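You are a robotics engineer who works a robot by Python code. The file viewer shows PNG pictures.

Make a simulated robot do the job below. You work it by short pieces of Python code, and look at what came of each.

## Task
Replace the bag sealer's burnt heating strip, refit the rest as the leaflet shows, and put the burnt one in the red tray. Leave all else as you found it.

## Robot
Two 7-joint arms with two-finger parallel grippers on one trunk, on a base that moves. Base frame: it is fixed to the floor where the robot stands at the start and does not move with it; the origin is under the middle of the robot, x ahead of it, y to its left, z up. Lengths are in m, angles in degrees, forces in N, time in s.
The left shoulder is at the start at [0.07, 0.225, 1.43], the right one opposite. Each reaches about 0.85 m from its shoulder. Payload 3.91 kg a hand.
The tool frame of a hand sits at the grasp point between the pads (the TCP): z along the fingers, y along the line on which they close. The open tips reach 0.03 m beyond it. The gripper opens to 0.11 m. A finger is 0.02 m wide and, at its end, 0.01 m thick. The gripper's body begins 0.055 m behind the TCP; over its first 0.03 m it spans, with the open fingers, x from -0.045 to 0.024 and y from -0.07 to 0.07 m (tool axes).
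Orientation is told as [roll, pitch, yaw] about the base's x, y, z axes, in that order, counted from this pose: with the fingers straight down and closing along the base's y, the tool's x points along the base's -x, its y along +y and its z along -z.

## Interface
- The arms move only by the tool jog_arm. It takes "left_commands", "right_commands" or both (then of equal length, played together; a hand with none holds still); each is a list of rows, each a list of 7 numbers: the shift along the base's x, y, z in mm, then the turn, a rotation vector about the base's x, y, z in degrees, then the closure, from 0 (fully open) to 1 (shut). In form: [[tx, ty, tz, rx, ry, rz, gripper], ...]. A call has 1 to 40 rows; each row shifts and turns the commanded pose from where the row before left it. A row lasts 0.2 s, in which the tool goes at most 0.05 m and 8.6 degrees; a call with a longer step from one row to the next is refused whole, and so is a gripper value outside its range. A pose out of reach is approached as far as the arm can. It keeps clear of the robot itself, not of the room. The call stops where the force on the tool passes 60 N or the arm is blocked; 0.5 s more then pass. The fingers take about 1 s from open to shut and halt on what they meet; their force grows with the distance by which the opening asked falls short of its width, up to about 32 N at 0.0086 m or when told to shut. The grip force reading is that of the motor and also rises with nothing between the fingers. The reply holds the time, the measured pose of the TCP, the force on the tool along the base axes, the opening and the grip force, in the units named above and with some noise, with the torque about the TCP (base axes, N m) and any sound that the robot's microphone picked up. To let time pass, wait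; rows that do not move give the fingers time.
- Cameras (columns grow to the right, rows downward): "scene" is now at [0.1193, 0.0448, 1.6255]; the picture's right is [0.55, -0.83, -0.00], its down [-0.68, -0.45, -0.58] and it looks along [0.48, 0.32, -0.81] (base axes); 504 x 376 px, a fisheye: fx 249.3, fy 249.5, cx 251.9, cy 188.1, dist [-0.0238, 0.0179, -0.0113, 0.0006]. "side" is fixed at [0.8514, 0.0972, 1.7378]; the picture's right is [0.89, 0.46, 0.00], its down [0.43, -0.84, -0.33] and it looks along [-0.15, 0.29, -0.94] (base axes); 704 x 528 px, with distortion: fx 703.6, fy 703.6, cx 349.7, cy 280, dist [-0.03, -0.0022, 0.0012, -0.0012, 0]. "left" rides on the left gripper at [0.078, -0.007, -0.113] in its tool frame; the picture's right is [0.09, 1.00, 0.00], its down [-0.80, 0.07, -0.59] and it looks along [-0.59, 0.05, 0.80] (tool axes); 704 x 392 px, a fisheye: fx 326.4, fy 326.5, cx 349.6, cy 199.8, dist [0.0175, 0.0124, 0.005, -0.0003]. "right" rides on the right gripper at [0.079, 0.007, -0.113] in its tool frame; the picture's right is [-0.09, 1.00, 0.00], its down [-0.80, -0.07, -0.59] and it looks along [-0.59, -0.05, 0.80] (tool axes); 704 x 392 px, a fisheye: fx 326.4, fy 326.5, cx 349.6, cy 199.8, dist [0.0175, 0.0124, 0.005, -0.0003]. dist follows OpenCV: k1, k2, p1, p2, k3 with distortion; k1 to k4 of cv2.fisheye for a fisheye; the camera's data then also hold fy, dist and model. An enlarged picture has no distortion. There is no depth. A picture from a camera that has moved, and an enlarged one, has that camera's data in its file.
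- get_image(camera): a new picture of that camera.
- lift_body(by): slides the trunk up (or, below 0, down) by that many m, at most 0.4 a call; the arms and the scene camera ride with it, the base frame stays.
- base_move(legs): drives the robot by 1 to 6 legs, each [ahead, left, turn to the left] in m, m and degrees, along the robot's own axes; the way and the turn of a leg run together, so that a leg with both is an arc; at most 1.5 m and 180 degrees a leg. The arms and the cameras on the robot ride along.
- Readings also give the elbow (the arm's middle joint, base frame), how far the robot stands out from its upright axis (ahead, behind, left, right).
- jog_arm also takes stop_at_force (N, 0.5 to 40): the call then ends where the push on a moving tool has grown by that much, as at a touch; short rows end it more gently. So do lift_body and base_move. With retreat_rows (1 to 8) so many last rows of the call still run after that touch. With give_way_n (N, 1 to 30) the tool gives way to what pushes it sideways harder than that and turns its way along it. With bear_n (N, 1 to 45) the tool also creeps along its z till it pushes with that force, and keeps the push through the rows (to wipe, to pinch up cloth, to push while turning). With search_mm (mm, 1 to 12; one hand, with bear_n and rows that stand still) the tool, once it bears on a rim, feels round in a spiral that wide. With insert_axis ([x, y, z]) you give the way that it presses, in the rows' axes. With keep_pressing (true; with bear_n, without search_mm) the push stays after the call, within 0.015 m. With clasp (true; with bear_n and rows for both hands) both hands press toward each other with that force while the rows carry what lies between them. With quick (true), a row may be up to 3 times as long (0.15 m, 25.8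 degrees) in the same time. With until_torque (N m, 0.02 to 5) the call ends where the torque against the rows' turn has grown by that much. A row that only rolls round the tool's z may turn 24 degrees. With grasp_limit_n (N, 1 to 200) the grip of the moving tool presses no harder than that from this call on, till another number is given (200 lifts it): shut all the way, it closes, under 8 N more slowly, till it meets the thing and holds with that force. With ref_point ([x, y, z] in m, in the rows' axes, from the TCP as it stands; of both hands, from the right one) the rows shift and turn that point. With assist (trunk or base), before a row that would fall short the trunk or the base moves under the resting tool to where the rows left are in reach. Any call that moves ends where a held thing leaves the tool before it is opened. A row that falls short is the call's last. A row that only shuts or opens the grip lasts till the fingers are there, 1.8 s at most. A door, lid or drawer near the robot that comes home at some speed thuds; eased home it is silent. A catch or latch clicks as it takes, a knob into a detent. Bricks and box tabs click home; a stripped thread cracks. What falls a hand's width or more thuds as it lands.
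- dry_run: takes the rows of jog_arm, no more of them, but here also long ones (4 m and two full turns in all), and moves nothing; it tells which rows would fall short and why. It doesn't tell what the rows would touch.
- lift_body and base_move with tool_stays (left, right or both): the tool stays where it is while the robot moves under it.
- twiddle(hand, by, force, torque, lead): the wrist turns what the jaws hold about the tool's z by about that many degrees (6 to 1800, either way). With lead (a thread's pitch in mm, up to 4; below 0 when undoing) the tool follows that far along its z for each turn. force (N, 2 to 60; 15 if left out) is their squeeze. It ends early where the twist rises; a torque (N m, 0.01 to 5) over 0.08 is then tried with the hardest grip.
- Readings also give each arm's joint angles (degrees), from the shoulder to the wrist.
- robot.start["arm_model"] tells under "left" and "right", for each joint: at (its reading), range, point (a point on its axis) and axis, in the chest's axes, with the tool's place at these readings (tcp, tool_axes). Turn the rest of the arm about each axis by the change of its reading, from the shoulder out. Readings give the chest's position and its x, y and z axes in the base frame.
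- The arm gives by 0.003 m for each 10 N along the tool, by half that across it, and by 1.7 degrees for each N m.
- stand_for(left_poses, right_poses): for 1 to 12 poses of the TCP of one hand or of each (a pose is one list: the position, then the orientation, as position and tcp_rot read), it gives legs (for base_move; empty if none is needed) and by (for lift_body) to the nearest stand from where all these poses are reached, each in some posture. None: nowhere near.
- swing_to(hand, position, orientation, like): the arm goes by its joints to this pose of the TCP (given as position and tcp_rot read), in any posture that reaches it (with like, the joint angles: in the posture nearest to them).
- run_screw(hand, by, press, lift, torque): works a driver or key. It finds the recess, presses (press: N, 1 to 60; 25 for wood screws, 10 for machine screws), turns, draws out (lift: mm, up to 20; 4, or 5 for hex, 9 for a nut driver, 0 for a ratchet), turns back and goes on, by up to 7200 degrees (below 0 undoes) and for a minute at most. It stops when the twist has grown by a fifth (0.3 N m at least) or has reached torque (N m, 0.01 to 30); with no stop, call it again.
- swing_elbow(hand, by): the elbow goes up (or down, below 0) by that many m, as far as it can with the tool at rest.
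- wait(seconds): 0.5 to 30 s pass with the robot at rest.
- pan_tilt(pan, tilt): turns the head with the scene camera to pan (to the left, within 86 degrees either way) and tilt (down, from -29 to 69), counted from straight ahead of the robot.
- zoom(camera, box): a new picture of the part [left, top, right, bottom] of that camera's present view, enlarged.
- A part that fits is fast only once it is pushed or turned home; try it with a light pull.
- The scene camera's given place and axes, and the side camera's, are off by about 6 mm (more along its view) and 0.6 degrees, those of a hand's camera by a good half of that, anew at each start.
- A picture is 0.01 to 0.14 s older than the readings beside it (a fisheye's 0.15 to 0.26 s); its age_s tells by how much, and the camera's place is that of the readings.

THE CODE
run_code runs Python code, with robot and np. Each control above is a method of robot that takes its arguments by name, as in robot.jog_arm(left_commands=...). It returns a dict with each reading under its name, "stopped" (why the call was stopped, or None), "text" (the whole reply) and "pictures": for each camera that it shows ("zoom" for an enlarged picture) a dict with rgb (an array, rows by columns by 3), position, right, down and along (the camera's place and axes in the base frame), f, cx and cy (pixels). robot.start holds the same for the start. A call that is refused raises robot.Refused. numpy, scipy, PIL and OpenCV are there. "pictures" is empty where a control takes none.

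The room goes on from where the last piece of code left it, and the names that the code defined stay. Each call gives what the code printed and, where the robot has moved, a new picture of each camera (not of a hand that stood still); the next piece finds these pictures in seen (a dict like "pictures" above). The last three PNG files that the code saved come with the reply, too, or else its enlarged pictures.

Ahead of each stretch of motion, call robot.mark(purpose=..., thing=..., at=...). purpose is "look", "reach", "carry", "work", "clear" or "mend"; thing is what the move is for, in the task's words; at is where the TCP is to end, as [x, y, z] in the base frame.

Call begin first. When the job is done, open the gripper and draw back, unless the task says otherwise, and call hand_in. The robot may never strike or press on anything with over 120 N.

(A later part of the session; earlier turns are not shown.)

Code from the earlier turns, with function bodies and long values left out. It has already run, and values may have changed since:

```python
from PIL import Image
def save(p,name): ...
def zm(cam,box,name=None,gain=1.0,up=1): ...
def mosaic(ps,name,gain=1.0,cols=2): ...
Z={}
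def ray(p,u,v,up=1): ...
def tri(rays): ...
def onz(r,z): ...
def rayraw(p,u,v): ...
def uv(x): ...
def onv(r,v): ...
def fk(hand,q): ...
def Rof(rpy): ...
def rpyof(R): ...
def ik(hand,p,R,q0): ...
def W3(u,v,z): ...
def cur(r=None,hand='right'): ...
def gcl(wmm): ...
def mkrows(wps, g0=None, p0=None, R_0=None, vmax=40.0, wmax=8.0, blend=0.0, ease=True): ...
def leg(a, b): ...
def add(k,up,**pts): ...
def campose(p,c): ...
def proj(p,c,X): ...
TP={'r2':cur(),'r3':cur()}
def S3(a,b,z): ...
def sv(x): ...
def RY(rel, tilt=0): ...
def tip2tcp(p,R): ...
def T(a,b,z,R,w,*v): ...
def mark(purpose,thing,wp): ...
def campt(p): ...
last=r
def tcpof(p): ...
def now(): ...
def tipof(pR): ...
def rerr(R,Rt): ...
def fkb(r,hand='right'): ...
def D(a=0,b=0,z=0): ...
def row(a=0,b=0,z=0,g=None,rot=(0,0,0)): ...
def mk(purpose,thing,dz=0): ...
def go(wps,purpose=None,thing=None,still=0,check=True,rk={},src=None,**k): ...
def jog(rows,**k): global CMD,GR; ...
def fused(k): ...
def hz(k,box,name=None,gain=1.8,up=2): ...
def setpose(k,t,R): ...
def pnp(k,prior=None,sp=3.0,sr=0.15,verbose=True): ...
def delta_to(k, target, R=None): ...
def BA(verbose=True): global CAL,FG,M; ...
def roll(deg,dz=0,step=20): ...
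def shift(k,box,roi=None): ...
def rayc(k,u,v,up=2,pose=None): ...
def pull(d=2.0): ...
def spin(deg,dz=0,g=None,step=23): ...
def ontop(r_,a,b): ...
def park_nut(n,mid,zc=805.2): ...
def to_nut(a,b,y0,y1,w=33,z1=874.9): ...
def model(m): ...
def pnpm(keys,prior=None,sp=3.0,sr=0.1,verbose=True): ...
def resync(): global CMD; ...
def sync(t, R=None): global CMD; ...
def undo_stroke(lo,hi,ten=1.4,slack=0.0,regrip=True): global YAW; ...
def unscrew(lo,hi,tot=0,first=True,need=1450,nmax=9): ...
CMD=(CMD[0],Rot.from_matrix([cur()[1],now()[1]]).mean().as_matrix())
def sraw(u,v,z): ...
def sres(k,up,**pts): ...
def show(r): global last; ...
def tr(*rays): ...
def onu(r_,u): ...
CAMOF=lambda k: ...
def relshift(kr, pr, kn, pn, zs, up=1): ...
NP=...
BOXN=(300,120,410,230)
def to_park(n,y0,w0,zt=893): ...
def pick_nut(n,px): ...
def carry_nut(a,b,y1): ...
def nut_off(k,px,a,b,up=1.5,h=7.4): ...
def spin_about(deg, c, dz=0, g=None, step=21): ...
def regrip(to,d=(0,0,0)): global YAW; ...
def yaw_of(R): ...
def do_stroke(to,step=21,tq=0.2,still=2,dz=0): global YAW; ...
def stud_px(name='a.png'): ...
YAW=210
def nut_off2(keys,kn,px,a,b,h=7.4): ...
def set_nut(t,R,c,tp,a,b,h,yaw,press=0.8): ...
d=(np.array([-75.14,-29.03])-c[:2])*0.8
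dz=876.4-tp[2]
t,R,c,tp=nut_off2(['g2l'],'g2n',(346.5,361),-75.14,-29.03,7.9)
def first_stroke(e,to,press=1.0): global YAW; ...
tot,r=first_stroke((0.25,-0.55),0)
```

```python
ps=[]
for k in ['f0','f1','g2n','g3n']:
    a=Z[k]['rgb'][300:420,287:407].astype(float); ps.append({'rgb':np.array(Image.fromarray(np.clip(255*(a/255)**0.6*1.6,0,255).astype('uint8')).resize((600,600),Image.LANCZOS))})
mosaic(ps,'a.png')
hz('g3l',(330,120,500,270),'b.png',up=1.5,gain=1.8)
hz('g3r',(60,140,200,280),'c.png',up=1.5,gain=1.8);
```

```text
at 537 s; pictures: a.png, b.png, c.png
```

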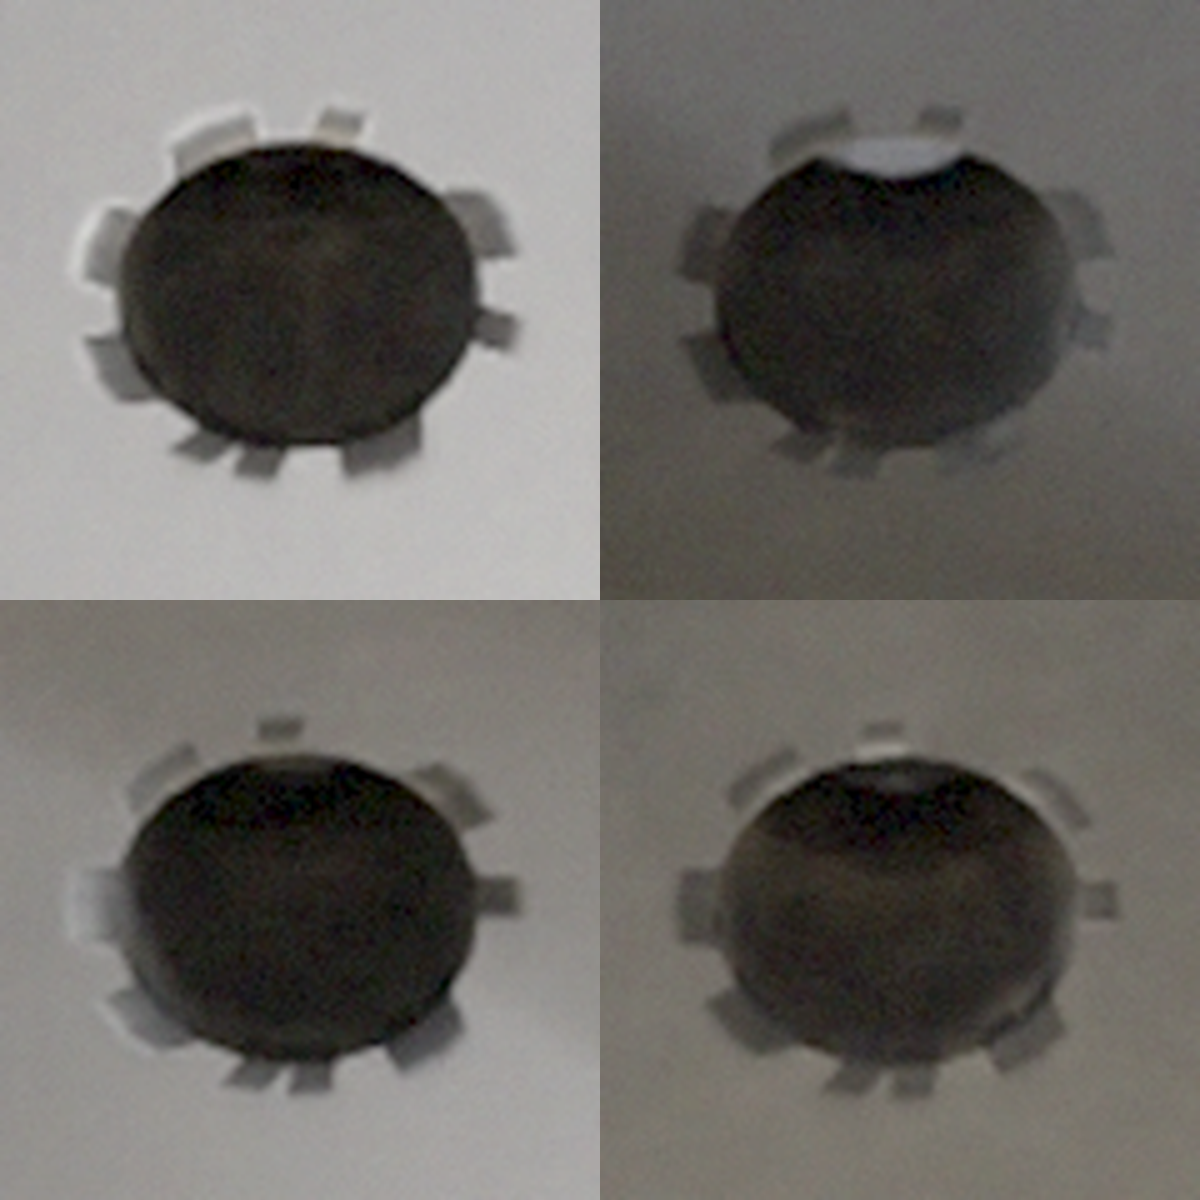

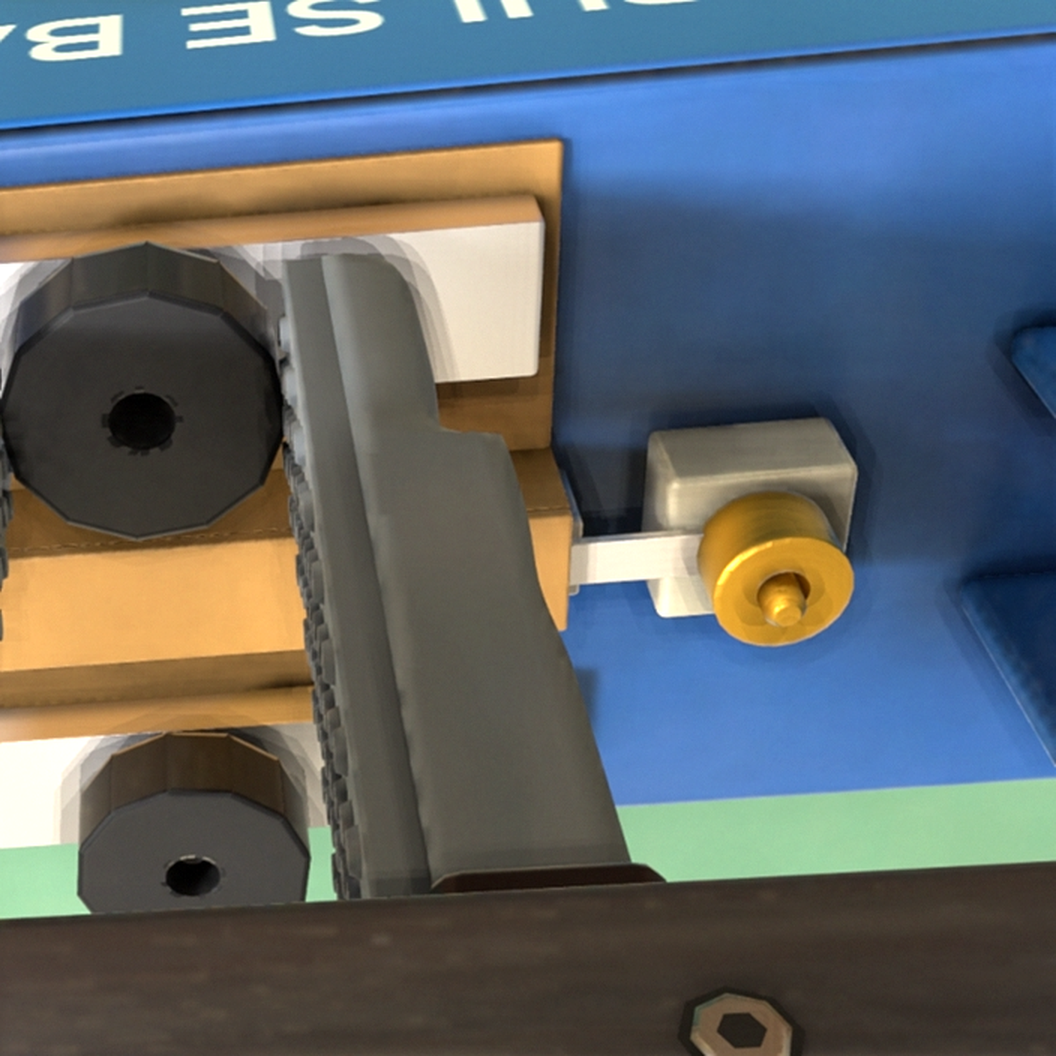

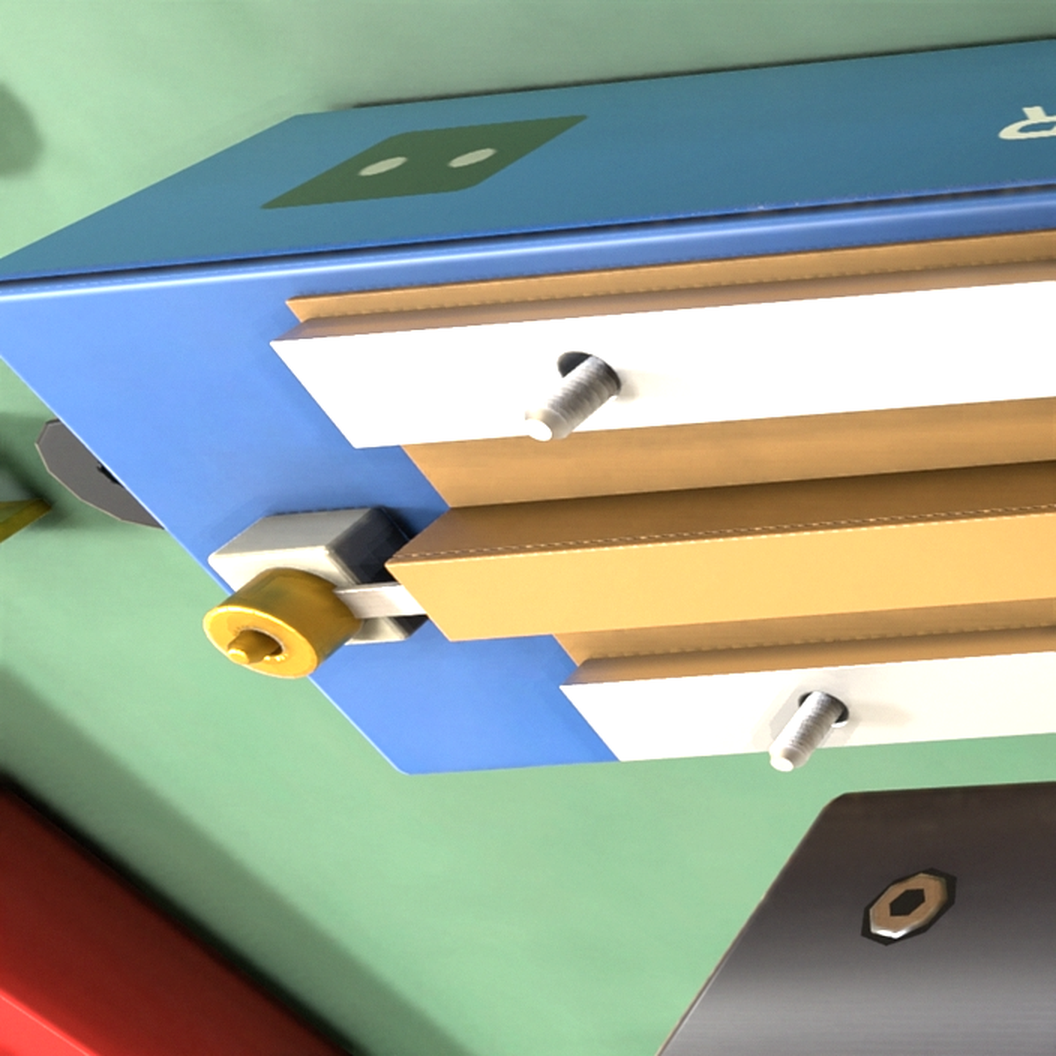

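```python
def run_down(hi,lo,tot,d0,upto=1260):
    d=np.array(d0,float)
    while tot+hi-lo<=upto+5:
        regrip(hi,d); a,r=do_stroke(lo,tq=0.25); tot+=a
        if r['stopped']: break
        F=np.array([D(1,0,0),D(0,1,0)])@np.array(r.get('right_mean force',r['right_force']))
        if np.hypot(*F)>10: print('side force'); break
        d=np.r_[F*0.075,0] if np.hypot(*F)>3.5 else np.zeros(3)
    return tot
tot=run_down(210,0,tot,(-0.15,0.43,0))
print(tot)
hz('g4n',BOXN,'a.png',up=1,gain=2.5);
```

```text
t 542.7 F [ 0.1 -0.5 -0.1] M [-0.01  0.02  0.  ] w 0.0241 gf 18.4
    cmd [-75.09 -28.82 875.4 ] read-cmd [ 0.8 -0.5 -1.6] [-0.13 -0.1   0.07]  cam-cmd [ 1.2 -1.   0.4] [-0.19  0.01  0.09]
t 545.4 F [-1.8  1.6 -0.2] M [ 0.03  0.02 -0.03] w 0.024 gf 17.8
    cmd [-75.15 -28.9  875.4 ] read-cmd [ 0.7 -0.1 -2. ] [-0.04 -0.18  0.07]  cam-cmd [1.3 0.9 0.9] [-0.14 -0.23 -0.12]
    turned 210 yaw 0
t 550.8 F [-0.7  0.1  0.2] M [0.03 0.   0.03] w 0.0225 gf 19.3
    cmd [-75.09 -28.82 875.4 ] read-cmd [ 0.6 -0.2 -1.7] [0.26 0.24 0.02]  cam-cmd [-0.  -0.4  0.1] [0.12 0.16 0.06]
t 553.5 F [-3.2  0.1  0.5] M [ 0.11  0.03 -0.02] w 0.0225 gf 19.2
    cmd [-75.15 -28.9  875.4 ] read-cmd [ 0.7 -0.5 -2.1] [-0.04 -0.18 -0.18]  cam-cmd [ 0.8  1.1 -0. ] [-0.07 -0.27 -0.19]
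    turned 210 yaw 0
t 558.3 F [ 0.  -0.1  0.2] M [ 0.03 -0.02  0.  ] w 0.0239 gf 19.0
    cmd [-75.09 -28.82 875.4 ] read-cmd [ 0.4  0.  -1.7] [-0.05  0.17  0.22]  cam-cmd [ 1.3 -0.1  1.8] [-0.17  0.12  0.28]
t 561.0 F [-0.7 -1.9  0.1] M [-0.03  0.02  0.05] w 0.0238 gf 18.9
    cmd [-75.15 -28.9  875.4 ] read-cmd [ 1.5 -0.6 -1.8] [-0.24 -0.38 -0.17]  cam-cmd [ 1.1 -0.6  0.1] [-0.17 -0.4  -0.15]
    turned 210 yaw 0
t 566.0 F [-0.1  0.2  0.6] M [ 0.06  0.04 -0.01] w 0.0239 gf 18.7
    cmd [-75.09 -28.82 875.4 ] read-cmd [ 0.1  1.6 -0.1] [-0.02  0.31  0.12]  cam-cmd [-0.4 -1.4  0.8] [-0.04  0.26  0.15]
t 568.7 F [-1.8 -2.4 -0.2] M [0.   0.08 0.  ] w 0.0238 gf 19.1
    cmd [-75.15 -28.9  875.4 ] read-cmd [-0.  -1.4 -1.7] [-0.34 -0.28 -0.17]  cam-cmd [ 1.1 -0.2  0.4] [-0.36 -0.31 -0.25]
    turned 210 yaw 0
t 573.5 F [ 0.2  0.2 -0.1] M [0.03 0.   0.02] w 0.0222 gf 18.6
    cmd [-75.09 -28.82 875.4 ] read-cmd [-0.4  0.4 -1.1] [-0.16  0.35  0.42]  cam-cmd [ 1.5 -1.9 -0. ] [-0.11  0.32  0.45]
t 576.2 F [-2.7 -0.3 -0.2] M [-0.   -0.02  0.  ] w 0.0222 gf 18.4
    cmd [-75.15 -28.9  875.4 ] read-cmd [-0.1 -0.1 -1.6] [-0.04 -0.38 -0.28]  cam-cmd [ 0.6 -0.5  0.4] [-0.07 -0.55 -0.16]
    turned 210 yaw 0
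1260.4485516825557
at 576 s; pictures: scene, side, a.png
```

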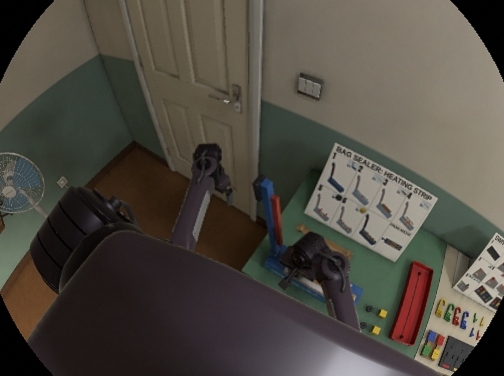

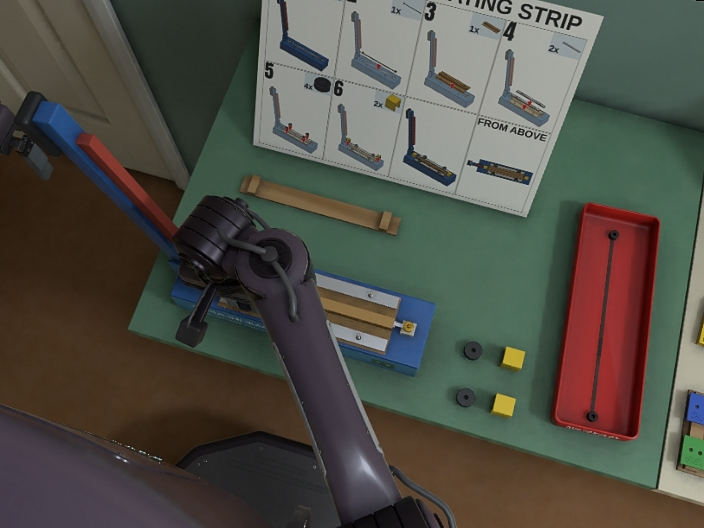

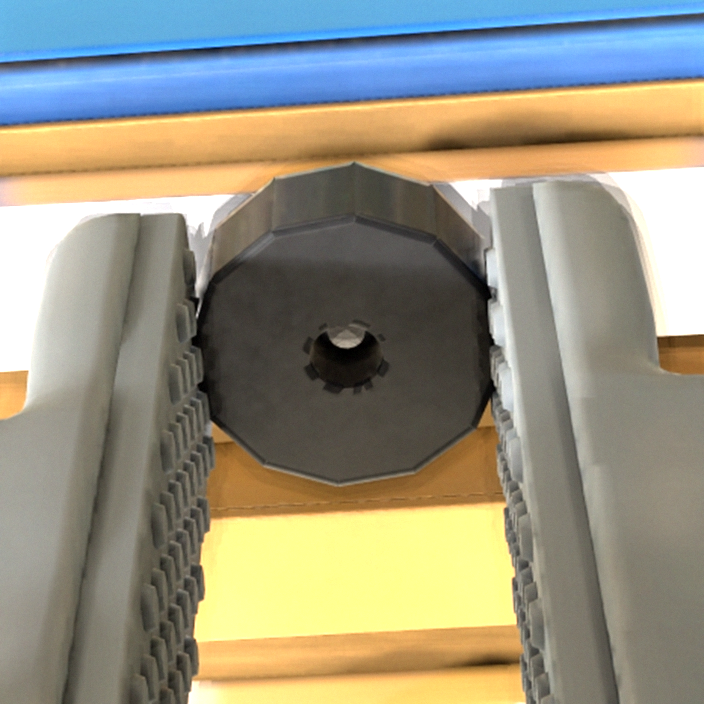

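```python
def last_stroke(to,fast=140,slow=4,tq=0.27):
    global YAW
    a=YAW-to; f=min(fast,a); rows=[]
    if f>0:
        n=int(np.ceil(f/19)); w=np.ones(n+1); w[0]=.5; w[-1]=.5; w*=f/w.sum(); rows+=[row(g=1.0,rot=(0,0,-x)) for x in w]
    n=int(np.ceil((a-f)/slow)); rows+=[row(g=1.0,rot=(0,0,-(a-f)/n))]*n+[row(g=1.0)]*2
    r=jog(rows,until_torque=tq); y=yaw_of(CMD[1]); y=y-360 if y>300 else y; a=YAW-y; YAW=y; print('    turned',round(a),'yaw',round(YAW))
    return a,r
regrip(210)
a,r=last_stroke(0); tot+=a
if not r['stopped']:
    regrip(90); a,r=last_stroke(0,fast=0,slow=3.5); tot+=a
print(tot,last['right_joint angles'],last['right_elbow'])
hz('g5n',BOXN,'a.png',up=1,gain=2.5);
```

```text
t 581.1 F [ 0.5 -0.1  0. ] M [-0.02  0.07  0.03] w 0.0238 gf 19.0
    cmd [-75.09 -28.82 875.4 ] read-cmd [-0.2  0.  -1. ] [-0.23  0.07  0.22]  cam-cmd [ 0.3 -0.9 -0.3] [-0.09  0.14  0.27]
t 589.0 F [ 0.7 -0.6 -0.1] M [-0.06  0.13  0.07] w 0.0239 gf 19.7
    cmd [-75.15 -28.9  875.4 ] read-cmd [-0.1  0.8 -1.3] [-0.14 -0.28  0.42]  cam-cmd [0.4 0.8 0.6] [-0.26 -0.14  0.49]
    turned 210 yaw 0
t 592.9 F [-0.3 -1.2  0. ] M [ 0.1   0.06 -0.01] w 0.0239 gf 18.6
    cmd [-75.07 -28.91 875.4 ] read-cmd [-0.6  0.3 -1.4] [ 0.08 -0.24  0.12]  cam-cmd [-1.4  1.2  0.8] [ 0.1  -0.11  0.23]
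t 595.8 F [ 2.4 -0.6 -0.3] M [-0.09  0.05 -0.16] w 0.0225 gf 16.9
    stopped in row 10 (right hand): the torque grew by the amount asked; the commanded pose is now the measured one
    on path [-75.1  -28.92 875.4 ]
    cmd [-75.1  -28.92 875.4 ] read-cmd [ 0.7  0.  -1.1] [ 0.16 -0.48  0.04]  cam-cmd [-0.4  1.4  0.3] [ 0.1  -0.45 -0.03]
    turned 30 yaw 60
1500.5639362979402 [10.3, -1.1, -38.9, 77.8, -58.4, -83.9, 37.8] [0.8981, 0.1038, 1.1392]
at 596 s; pictures: scene, right, side, a.png
```

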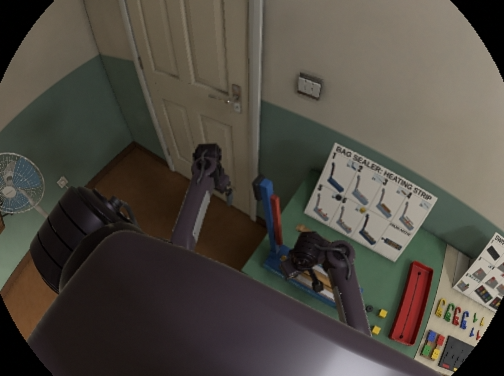

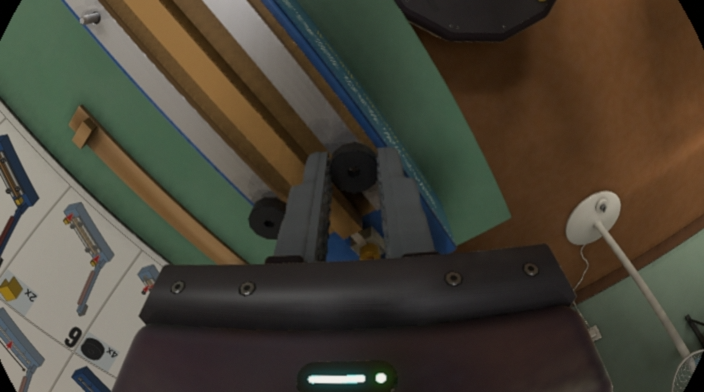

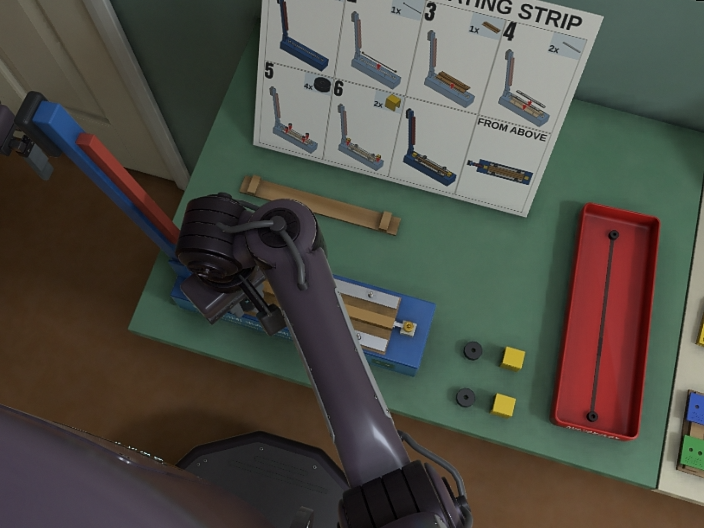

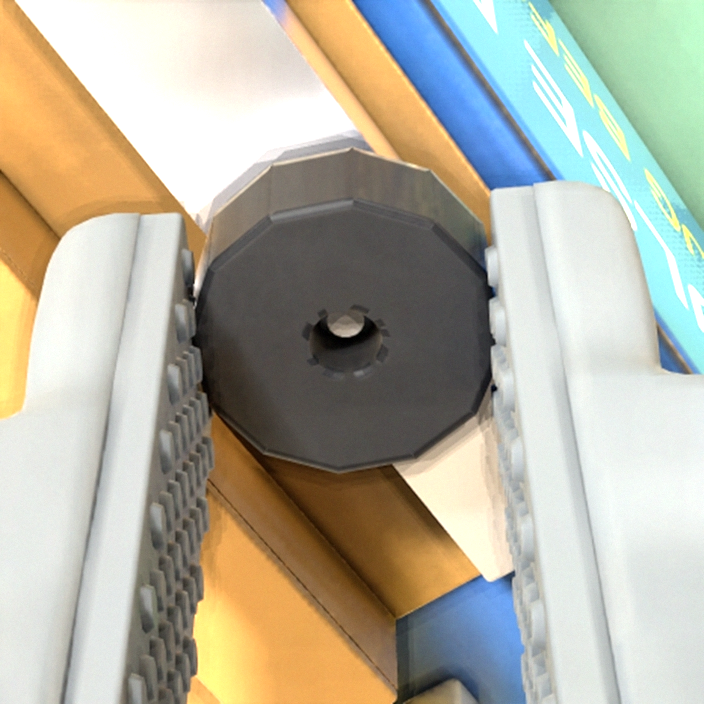

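```python
mk('clear','thumb nut',0)
jog([row(g=gcl(31))])
to_park('FR',YAW,31)
zm('side',(180,235,297,323),'b.png',1.3,1);
```

```text
t 597.0 F [ 0.4 -0.3 -0.2] M [-0.01  0.01  0.01] w 0.0306 gf 0.0
    cmd [-75.1  -28.92 875.4 ] read-cmd [ 1.  -0.1 -1.3] [-0.03 -0.61  0.54]  cam-cmd [0.1 0.5 0.5] [-0.01 -0.6   0.56]
Traceback (most recent call last):
  File "code121", line 4, in <module>
    to_park('FR',YAW,31)
    ~~~~~~~^^^^^^^^^^^^^
  File "code96", line 8, in to_park
    go(wps,'reach','thumb nut',still=2)
    ~~^^^^^^^^^^^^^^^^^^^^^^^^^^^^^^^^^
  File "code21", line 20, in go
    if 'every row' not in t: raise RuntimeError(t)
                             ^^^^^^^^^^^^^^^^^^^^^
RuntimeError: right hand would fall short: row 26, 27 (row 26: joint 5, 7 at its end (1 is at the shoulder); short by 0.009 m and 6.0 degrees; another posture of the arm reaches the last pose; with assist the robot looks for a place from which the rows are in reach)
at 597 s; pictures: scene, right, side
```

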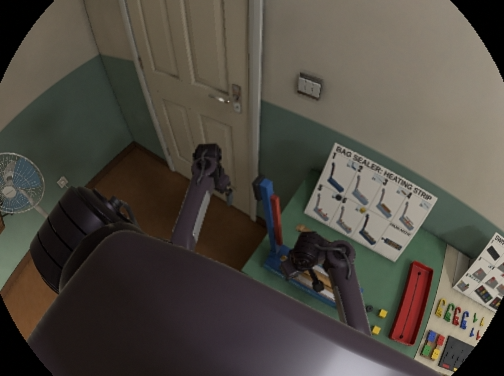

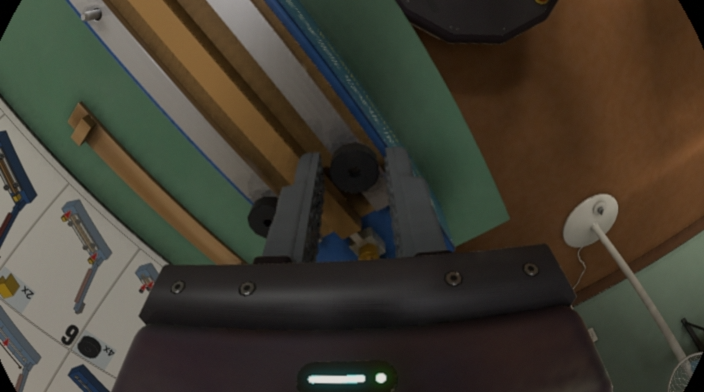

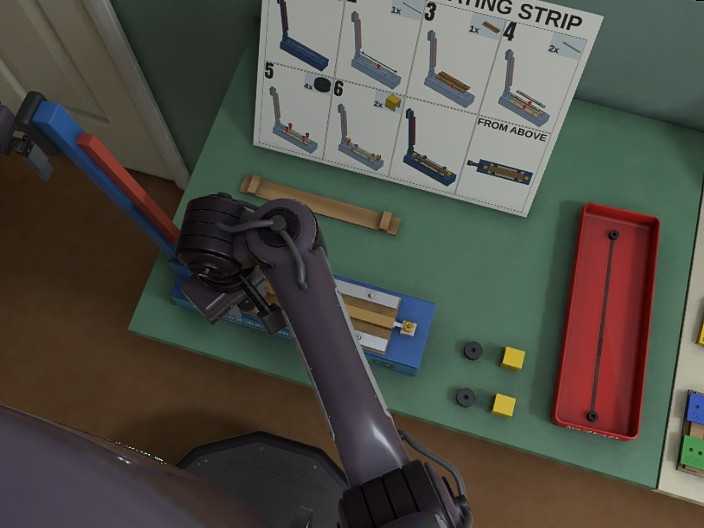

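```python
def park_wps(n,y0,w0,y1,zt=893):
    s=tipof(CMD); a,b,_=NP[n]; ys=lambda f:RY(y0+(y1-y0)*f)
    mid=lambda f:(s[0]+(a-s[0])*f,s[1]+(b-s[1])*f)
    return [T(s[0],s[1],zt-3,ys(0),w0,15),T(*mid(.1),zt+10,ys(.08),w0+2,25),T(*mid(.5),zt+14,ys(.45),33),T(*mid(.95),zt+2,ys(.85),33),T(a,b,850,ys(1),33,35),T(a,b,820,ys(1),33,25),T(a,b,807,ys(1),33,10)]
for y1 in (255,240):
    rows=mkrows(park_wps('FR',YAW,31,y1),p0=CMD[0],R_0=CMD[1]); t=robot.dry_run(right_commands=rows)['text']; print(y1,len(rows),t[:200])
    if 'every row' in t: break
else: raise RuntimeError
go(park_wps('FR',YAW,31,y1),'reach','thumb nut',still=2); YAW=y1
print(last['right_joint angles'],last['right_elbow'],last['right joints allow a turn about the tool\'s z of'])
hz('n_FR',BOXN,'a.png',up=1,gain=2.0)
zm('side',(180,235,297,323),'b.png',1.3,1);
```

```text
255 29 every row is in reach
t 603.9 F [0.3 0.1 0.1] M [0.03 0.04 0.01] w 0.0326 gf 0.1
    cmd [225.75  10.33 807.  ] read-cmd [-0.1  0.7 -1.3] [-0.19  0.46  0.13]  cam-cmd [-0.5 -0.4  0.3] [-0.21  0.52  0.37]
[8.7, 33.9, -29.7, 76.6, -59.5, -49.5, -172.1] [1.0747, 0.1235, 1.1852] [260.0, -60.0]
at 604 s; pictures: scene, right, side, a.png, b.png
```

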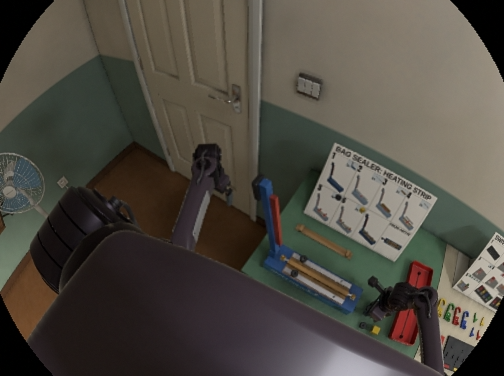

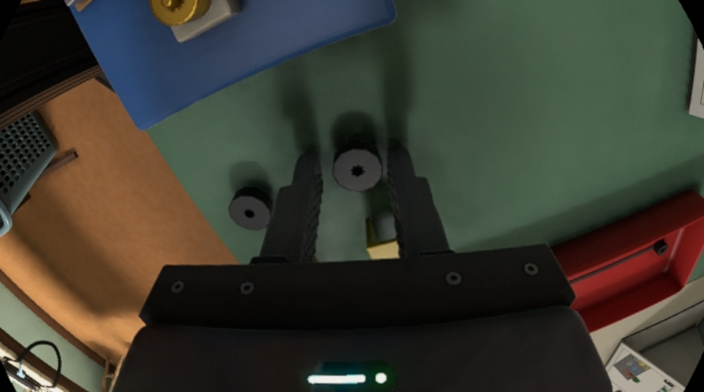

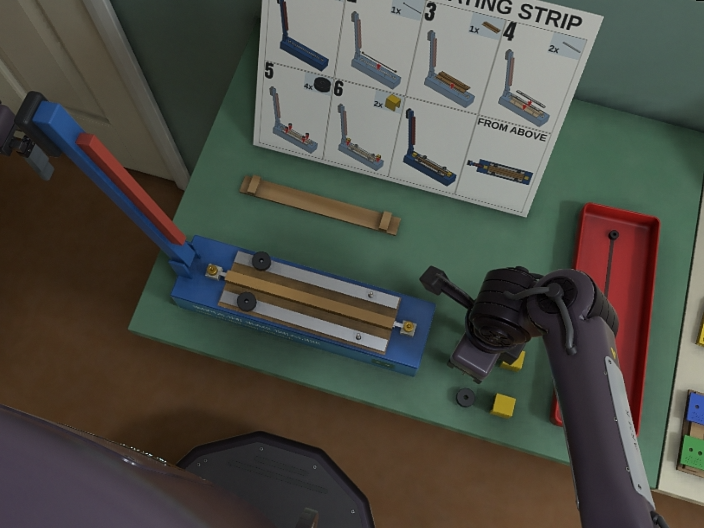

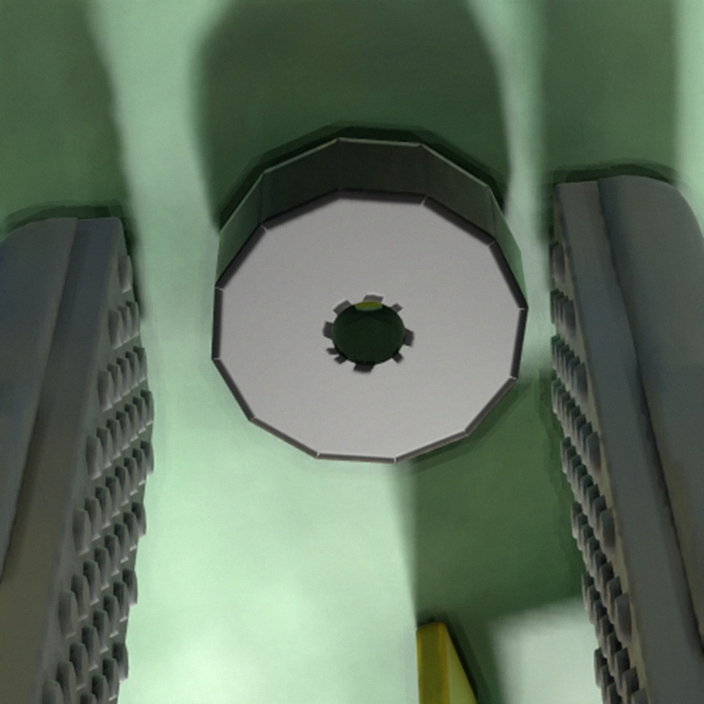

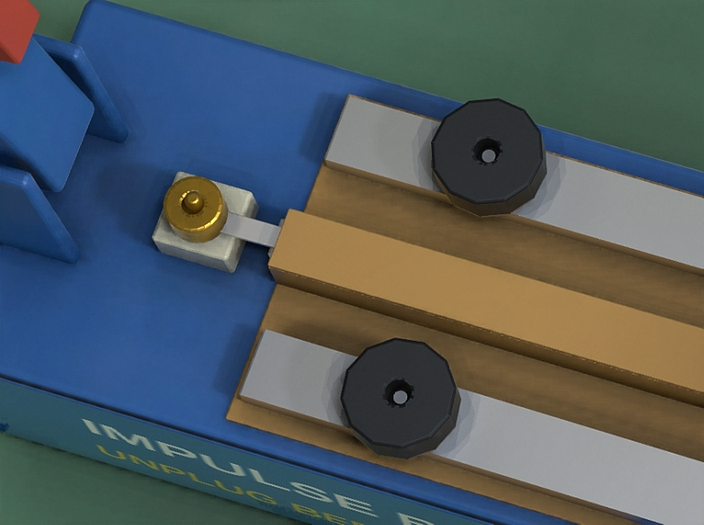

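```python
def carry_nut(a,b,y0,y1):
    s=tipof(CMD); ys=lambda f:RY(y0+(y1-y0)*f); mid=lambda f:(s[0]+(a-s[0])*f,s[1]+(b-s[1])*f)
    go([T(s[0],s[1],835,ys(0),0,15),T(s[0]-3,s[1],888,ys(0),0,30),T(*mid(.2),905,ys(.1),0,30),T(*mid(.88),903,ys(.95),0,35),T(a,b,896,ys(1),0,15),T(a,b,888,ys(1),0,6)],'carry','thumb nut',still=3)
pick_nut('FR',(368.5,333.5))
carry_nut(75.14,29.03,255,255); YAW=255
hz('k0n',BOXN,'a.png',up=1,gain=2.0);
```

```text
nut [224.45  12.75 814.  ] tip [225.45  10.5  806.12] d [-1.    2.25  0.48]
t 606.1 F [-0.1  0.2  0. ] M [-0.03  0.01 -0.01] w 0.0239 gf 18.7
    cmd [224.74  12.59 807.48] read-cmd [-1.  -1.3 -1.7] [-0.53  0.35  0.33]  cam-cmd [ 1.3 -0.4 -0.2] [-0.55  0.42  0.26]
    resync [225.09  12.   805.96]
t 609.9 F [-0.3 -0.1 -0. ] M [0.01 0.02 0.  ] w 0.0239 gf 18.8
    cmd [ 75.14  29.03 888.  ] read-cmd [ 0.  -1.2  0.8] [-0.43  0.32  0.23]  cam-cmd [ 1.7 -2.9  0.6] [-0.5   0.27  0.21]
at 610 s; pictures: scene, right, side, a.png
```

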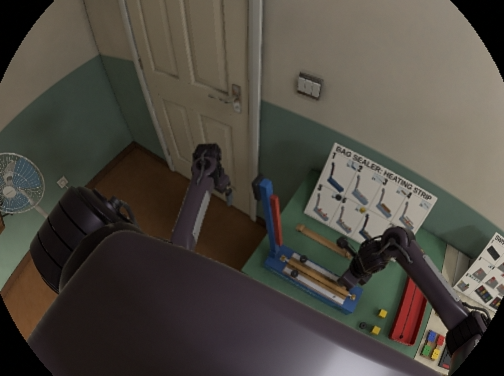

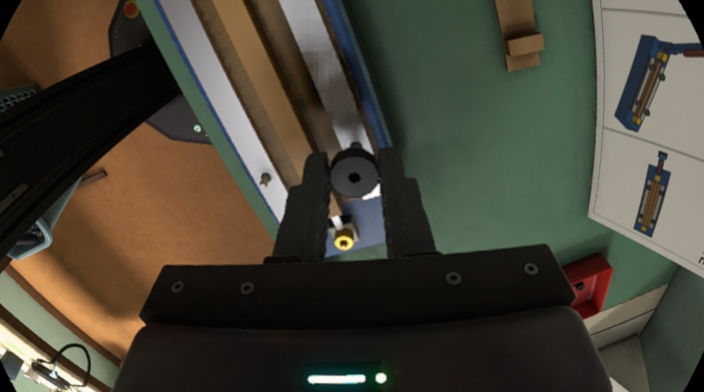

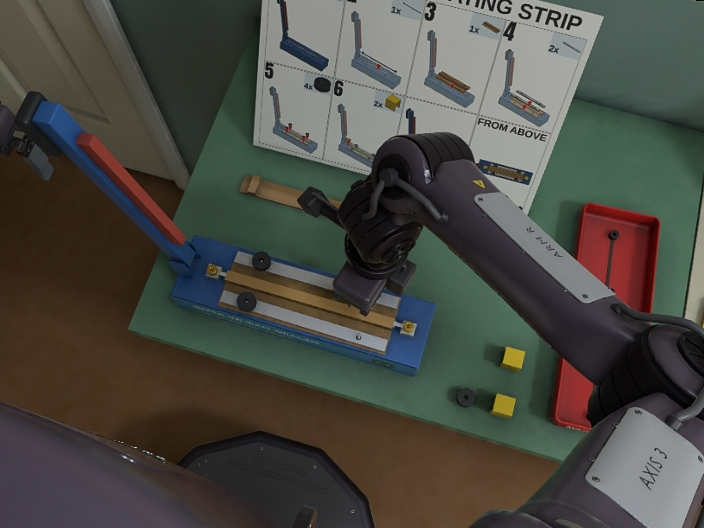

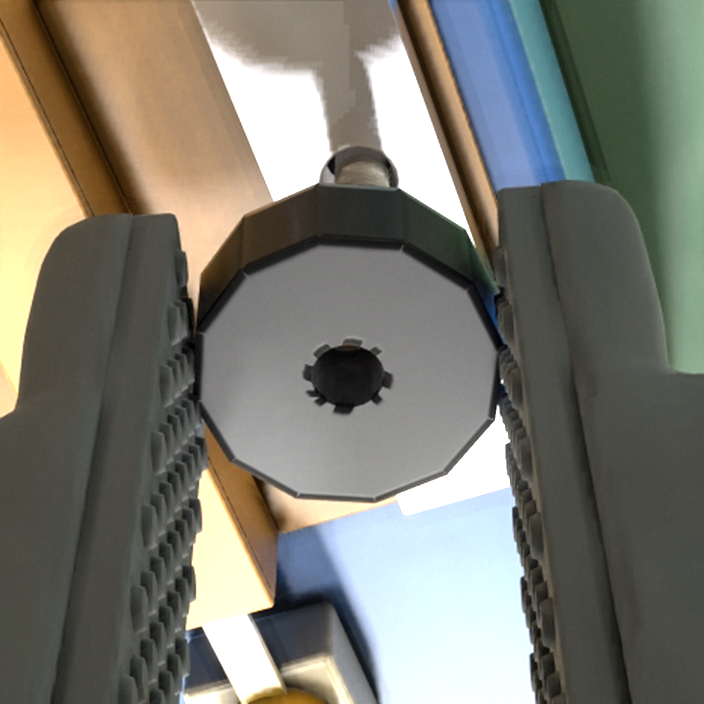

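```python
hz('k0',(245,130,385,270),'a.png',up=2,gain=1.6)
Image.fromarray(np.clip(Z['k0n']['rgb'][160:520,170:530]*2.2,0,255).astype('uint8')).resize((1080,1080),Image.LANCZOS).save('b.png')
Image.fromarray(np.clip(Z['n_FR']['rgb'][120:480,190:550]*2.0,0,255).astype('uint8')).resize((1080,1080),Image.LANCZOS).save('c.png')
```

```text
at 610 s; pictures: a.png, b.png, c.png
```

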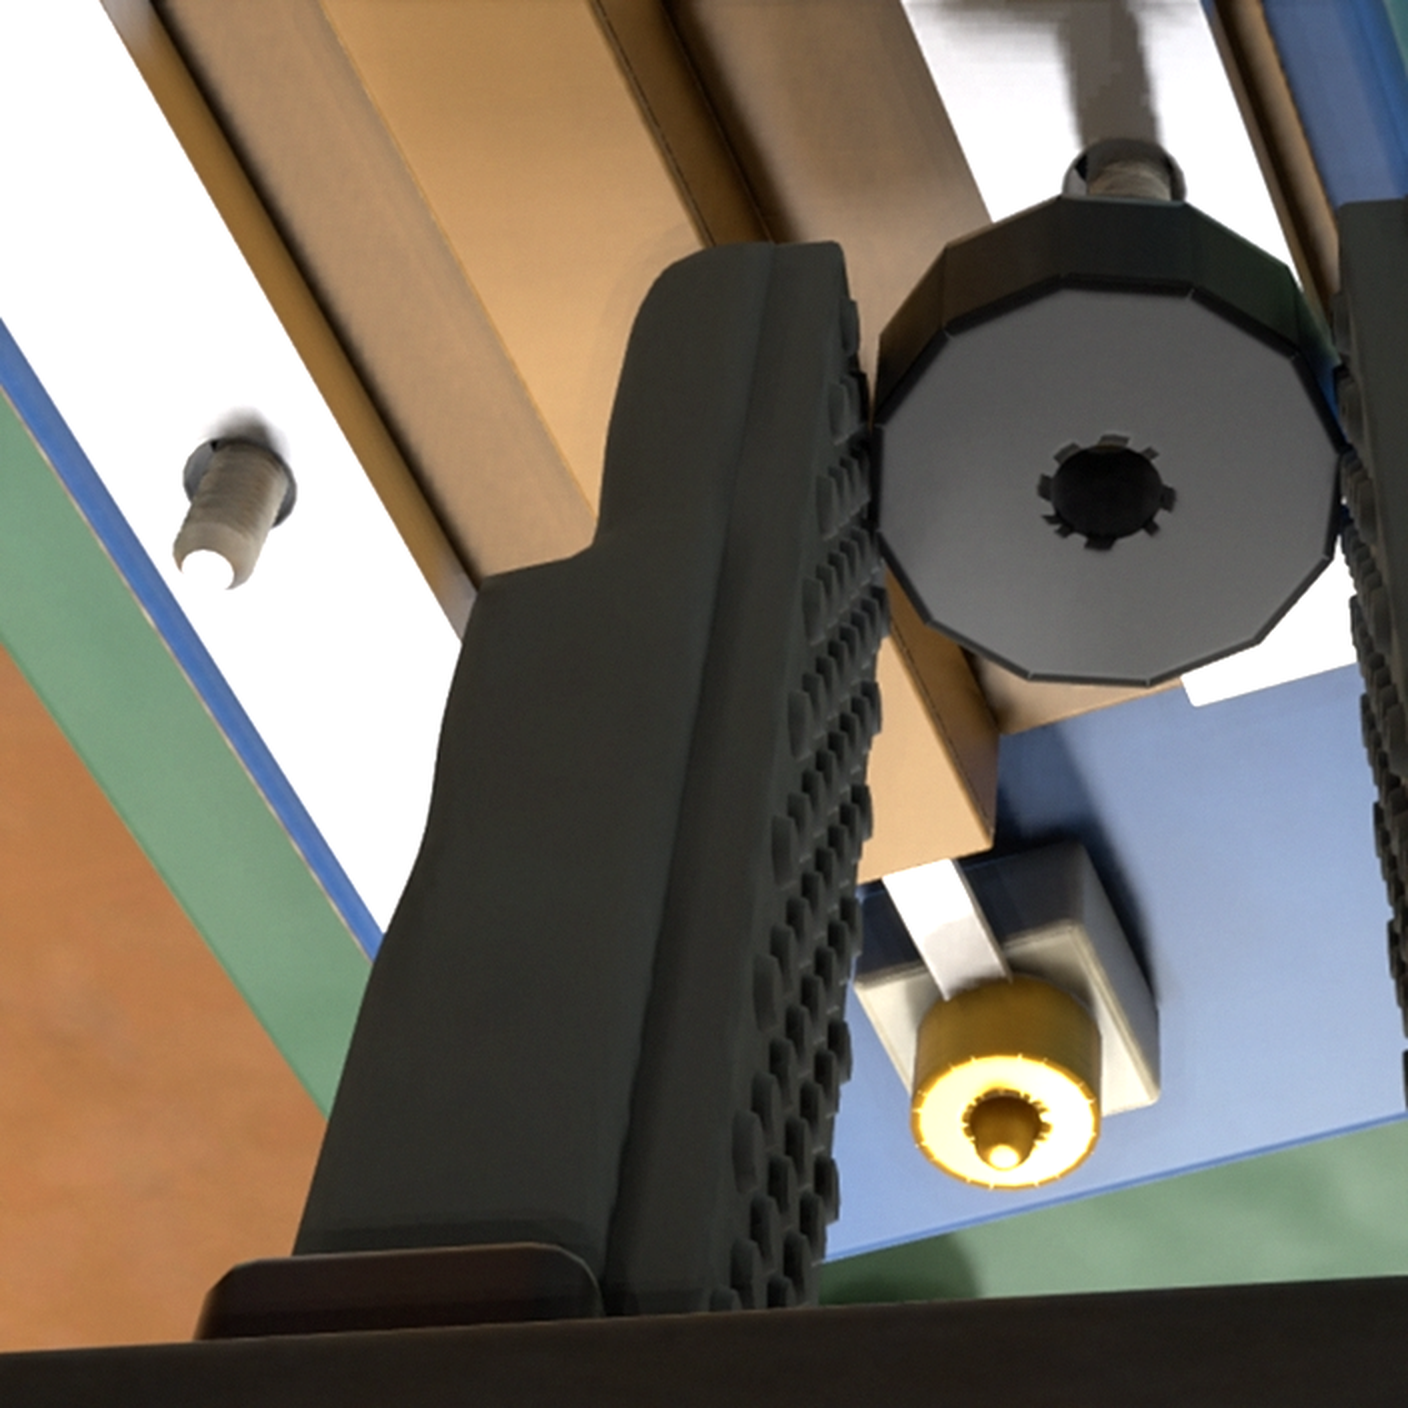

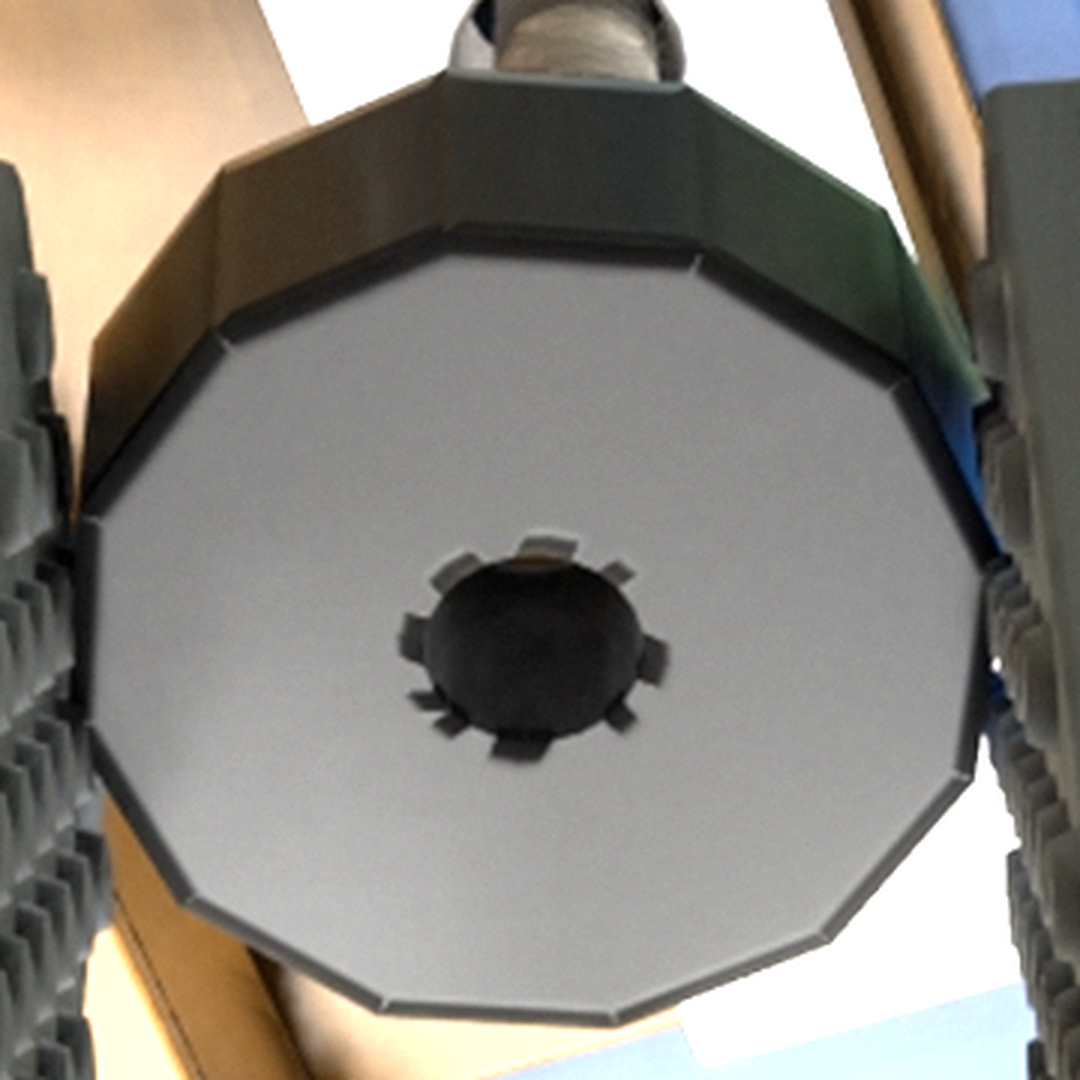

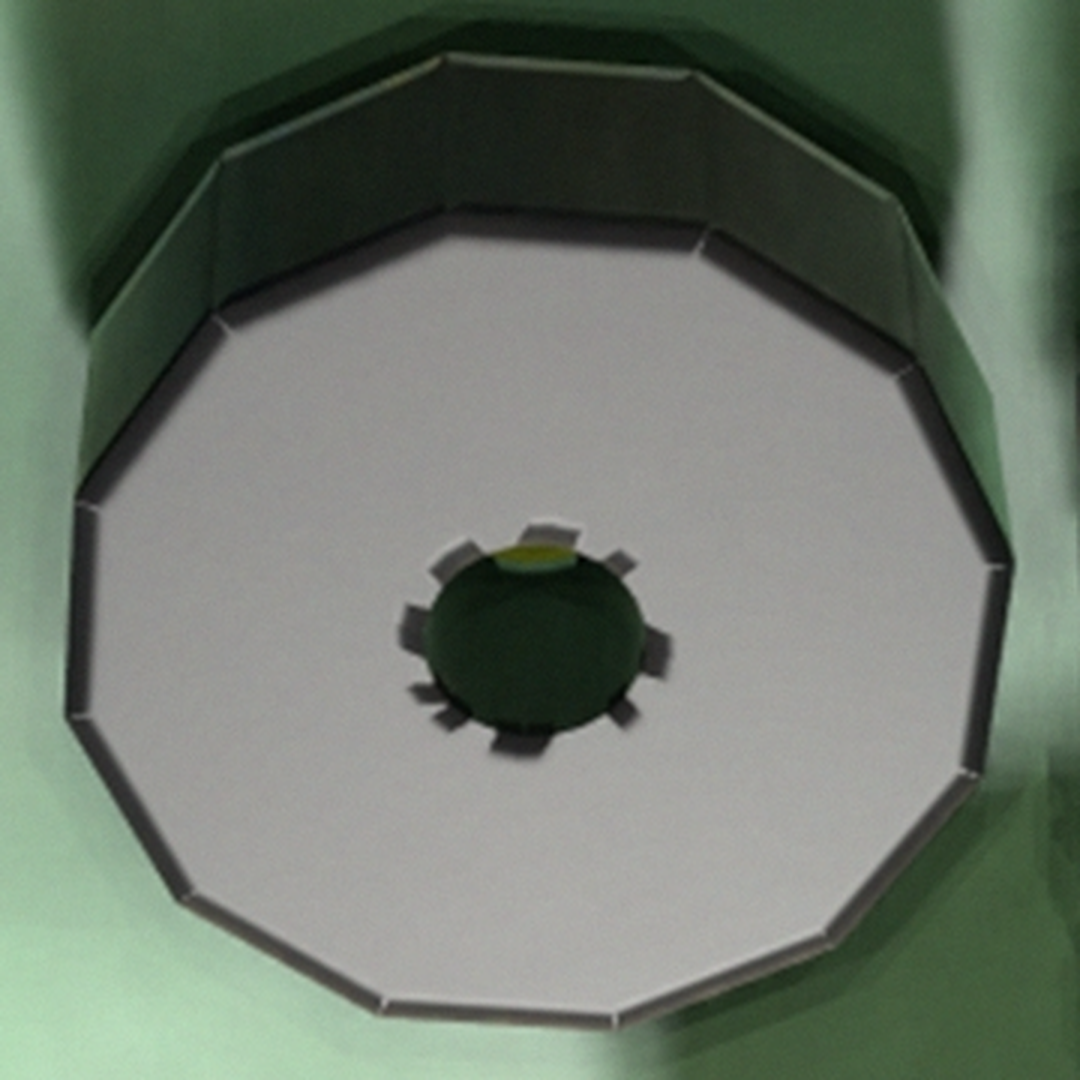

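```python
def nutfit(k,pts,off,tR,rad=None,z=None):
    pts=(np.array(pts)+.5)/3-.5+off
    def rad_at(z):
        X=np.array([sv(onz(rayc(k,a,b,1,tR),z/1000)) for a,b in pts]); c=X.mean(0); return np.linalg.norm(X-c,axis=1),c
    tz=tipof(tR)[2]
    if rad is None: r,c=rad_at(z); return r.mean(),r.std(),c
    from scipy.optimize import brentq
    z=brentq(lambda z:rad_at(z)[0].mean()-rad,tz-10,tz+25); r,c=rad_at(z); return z-tz,r.std(),c
pk=[(452,255),(692,268),(891,390),(981,577),(958,776),(823,930),(612,1011),(389,1000),(197,897),(93,720),(102,522),(232,349)]
pn=[(454,236),(698,254),(896,377),(988,567),(962,770),(826,933),(615,1013),(386,998),(191,893),(90,716),(100,509),(233,333)]
rn=nutfit('n_FR',pn,(190,120),TP['n_FR'],z=814); print(rn)
add('k0',2,studNR=(207,572),postR=(1003,1156),ridR_F=(991,846))
t,R=pnpm(['k0'],sp=1.5); print(nutfit('k0n',pk,(170,160),(t,R),rad=rn[0]))
for h in (7,8): nut_off2(['k0'],'k0n',(348,376),75.14,29.03,h)
# stud FR where it leaves the bar
print(sv(onz(rayc('k0',1129,181,2,(t,R)),0.8677)), sv(onz(rayc('k0',240,482,2,(t,R)),0.8677)))
```

```text
(np.float64(11.909954482729686), np.float64(0.05596165776227436), array([224.4574,  12.7402, 814.    ]))
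['k0'] pnp tip [ 74.49  27.99 889.02] vs prior [-1.48  1.01  0.73] [ 0.  0. -0.] rms 0.24
(np.float64(8.729144676345413), np.float64(0.07264288589109838), array([ 76.1406,  27.6466, 897.754 ]))
['k0'] pnp tip [ 74.49  27.99 889.02] vs prior [-1.48  1.01  0.73] [ 0.  0. -0.] rms 0.24
nut [ 77.15  27.29 896.02] in hand [ 2.66 -0.7 ] off [ 2.01 -1.74] tip [ 74.49  27.99 889.02]
['k0'] pnp tip [ 74.49  27.99 889.02] vs prior [-1.48  1.01  0.73] [ 0.  0. -0.] rms 0.24
nut [ 76.55  27.51 897.02] in hand [ 2.06 -0.49] off [ 1.41 -1.52] tip [ 74.49  27.99 889.02]
[ 74.2527  29.6173 867.7   ] [ 75.4446 -29.6214 867.7   ]
at 610 s; pictures: none, as the robot has not moved
```

```python
t,R,c,tp=nut_off2(['k0'],'k0n',(348,376),75.14,29.03,8.6)
sync(t)
d=(np.array([75.14,29.03])-c[:2])*0.8; print(d)
robot.mark(purpose='carry',thing='thumb nut',at=[round(float(x),4) for x in S3(73.5,29.4,906)])
r=jog([row(*(d/2),-0.8),row(*(d/2),-1.4),row(z=-1.4),row(z=-0.8)]+[row()]*3,stop_at_force=6)
hz('k1n',BOXN,'b.png',up=1,gain=2.0)
hz('k1',(245,130,385,270),'a.png',up=2,gain=1.6);
```

```text
['k0'] pnp tip [ 74.49  27.99 889.02] vs prior [-1.48  1.01  0.73] [ 0.  0. -0.] rms 0.24
nut [ 76.2   27.63 897.62] in hand [ 1.7  -0.36] off [ 1.06 -1.4 ] tip [ 74.49  27.99 889.02]
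[-0.8462  1.1179]
t 611.5 F [-0.2  0.2 -0. ] M [-0.03  0.02  0.  ] w 0.0239 gf 18.9
    cmd [ 73.81  29.35 884.62] read-cmd [-0.5  0.3 -0.9] [-0.53  0.35  0.33]  cam-cmd [ 1.  -0.6 -1.1] [-0.62  0.35  0.25]
at 612 s; pictures: scene, right, side, b.png, a.png
```

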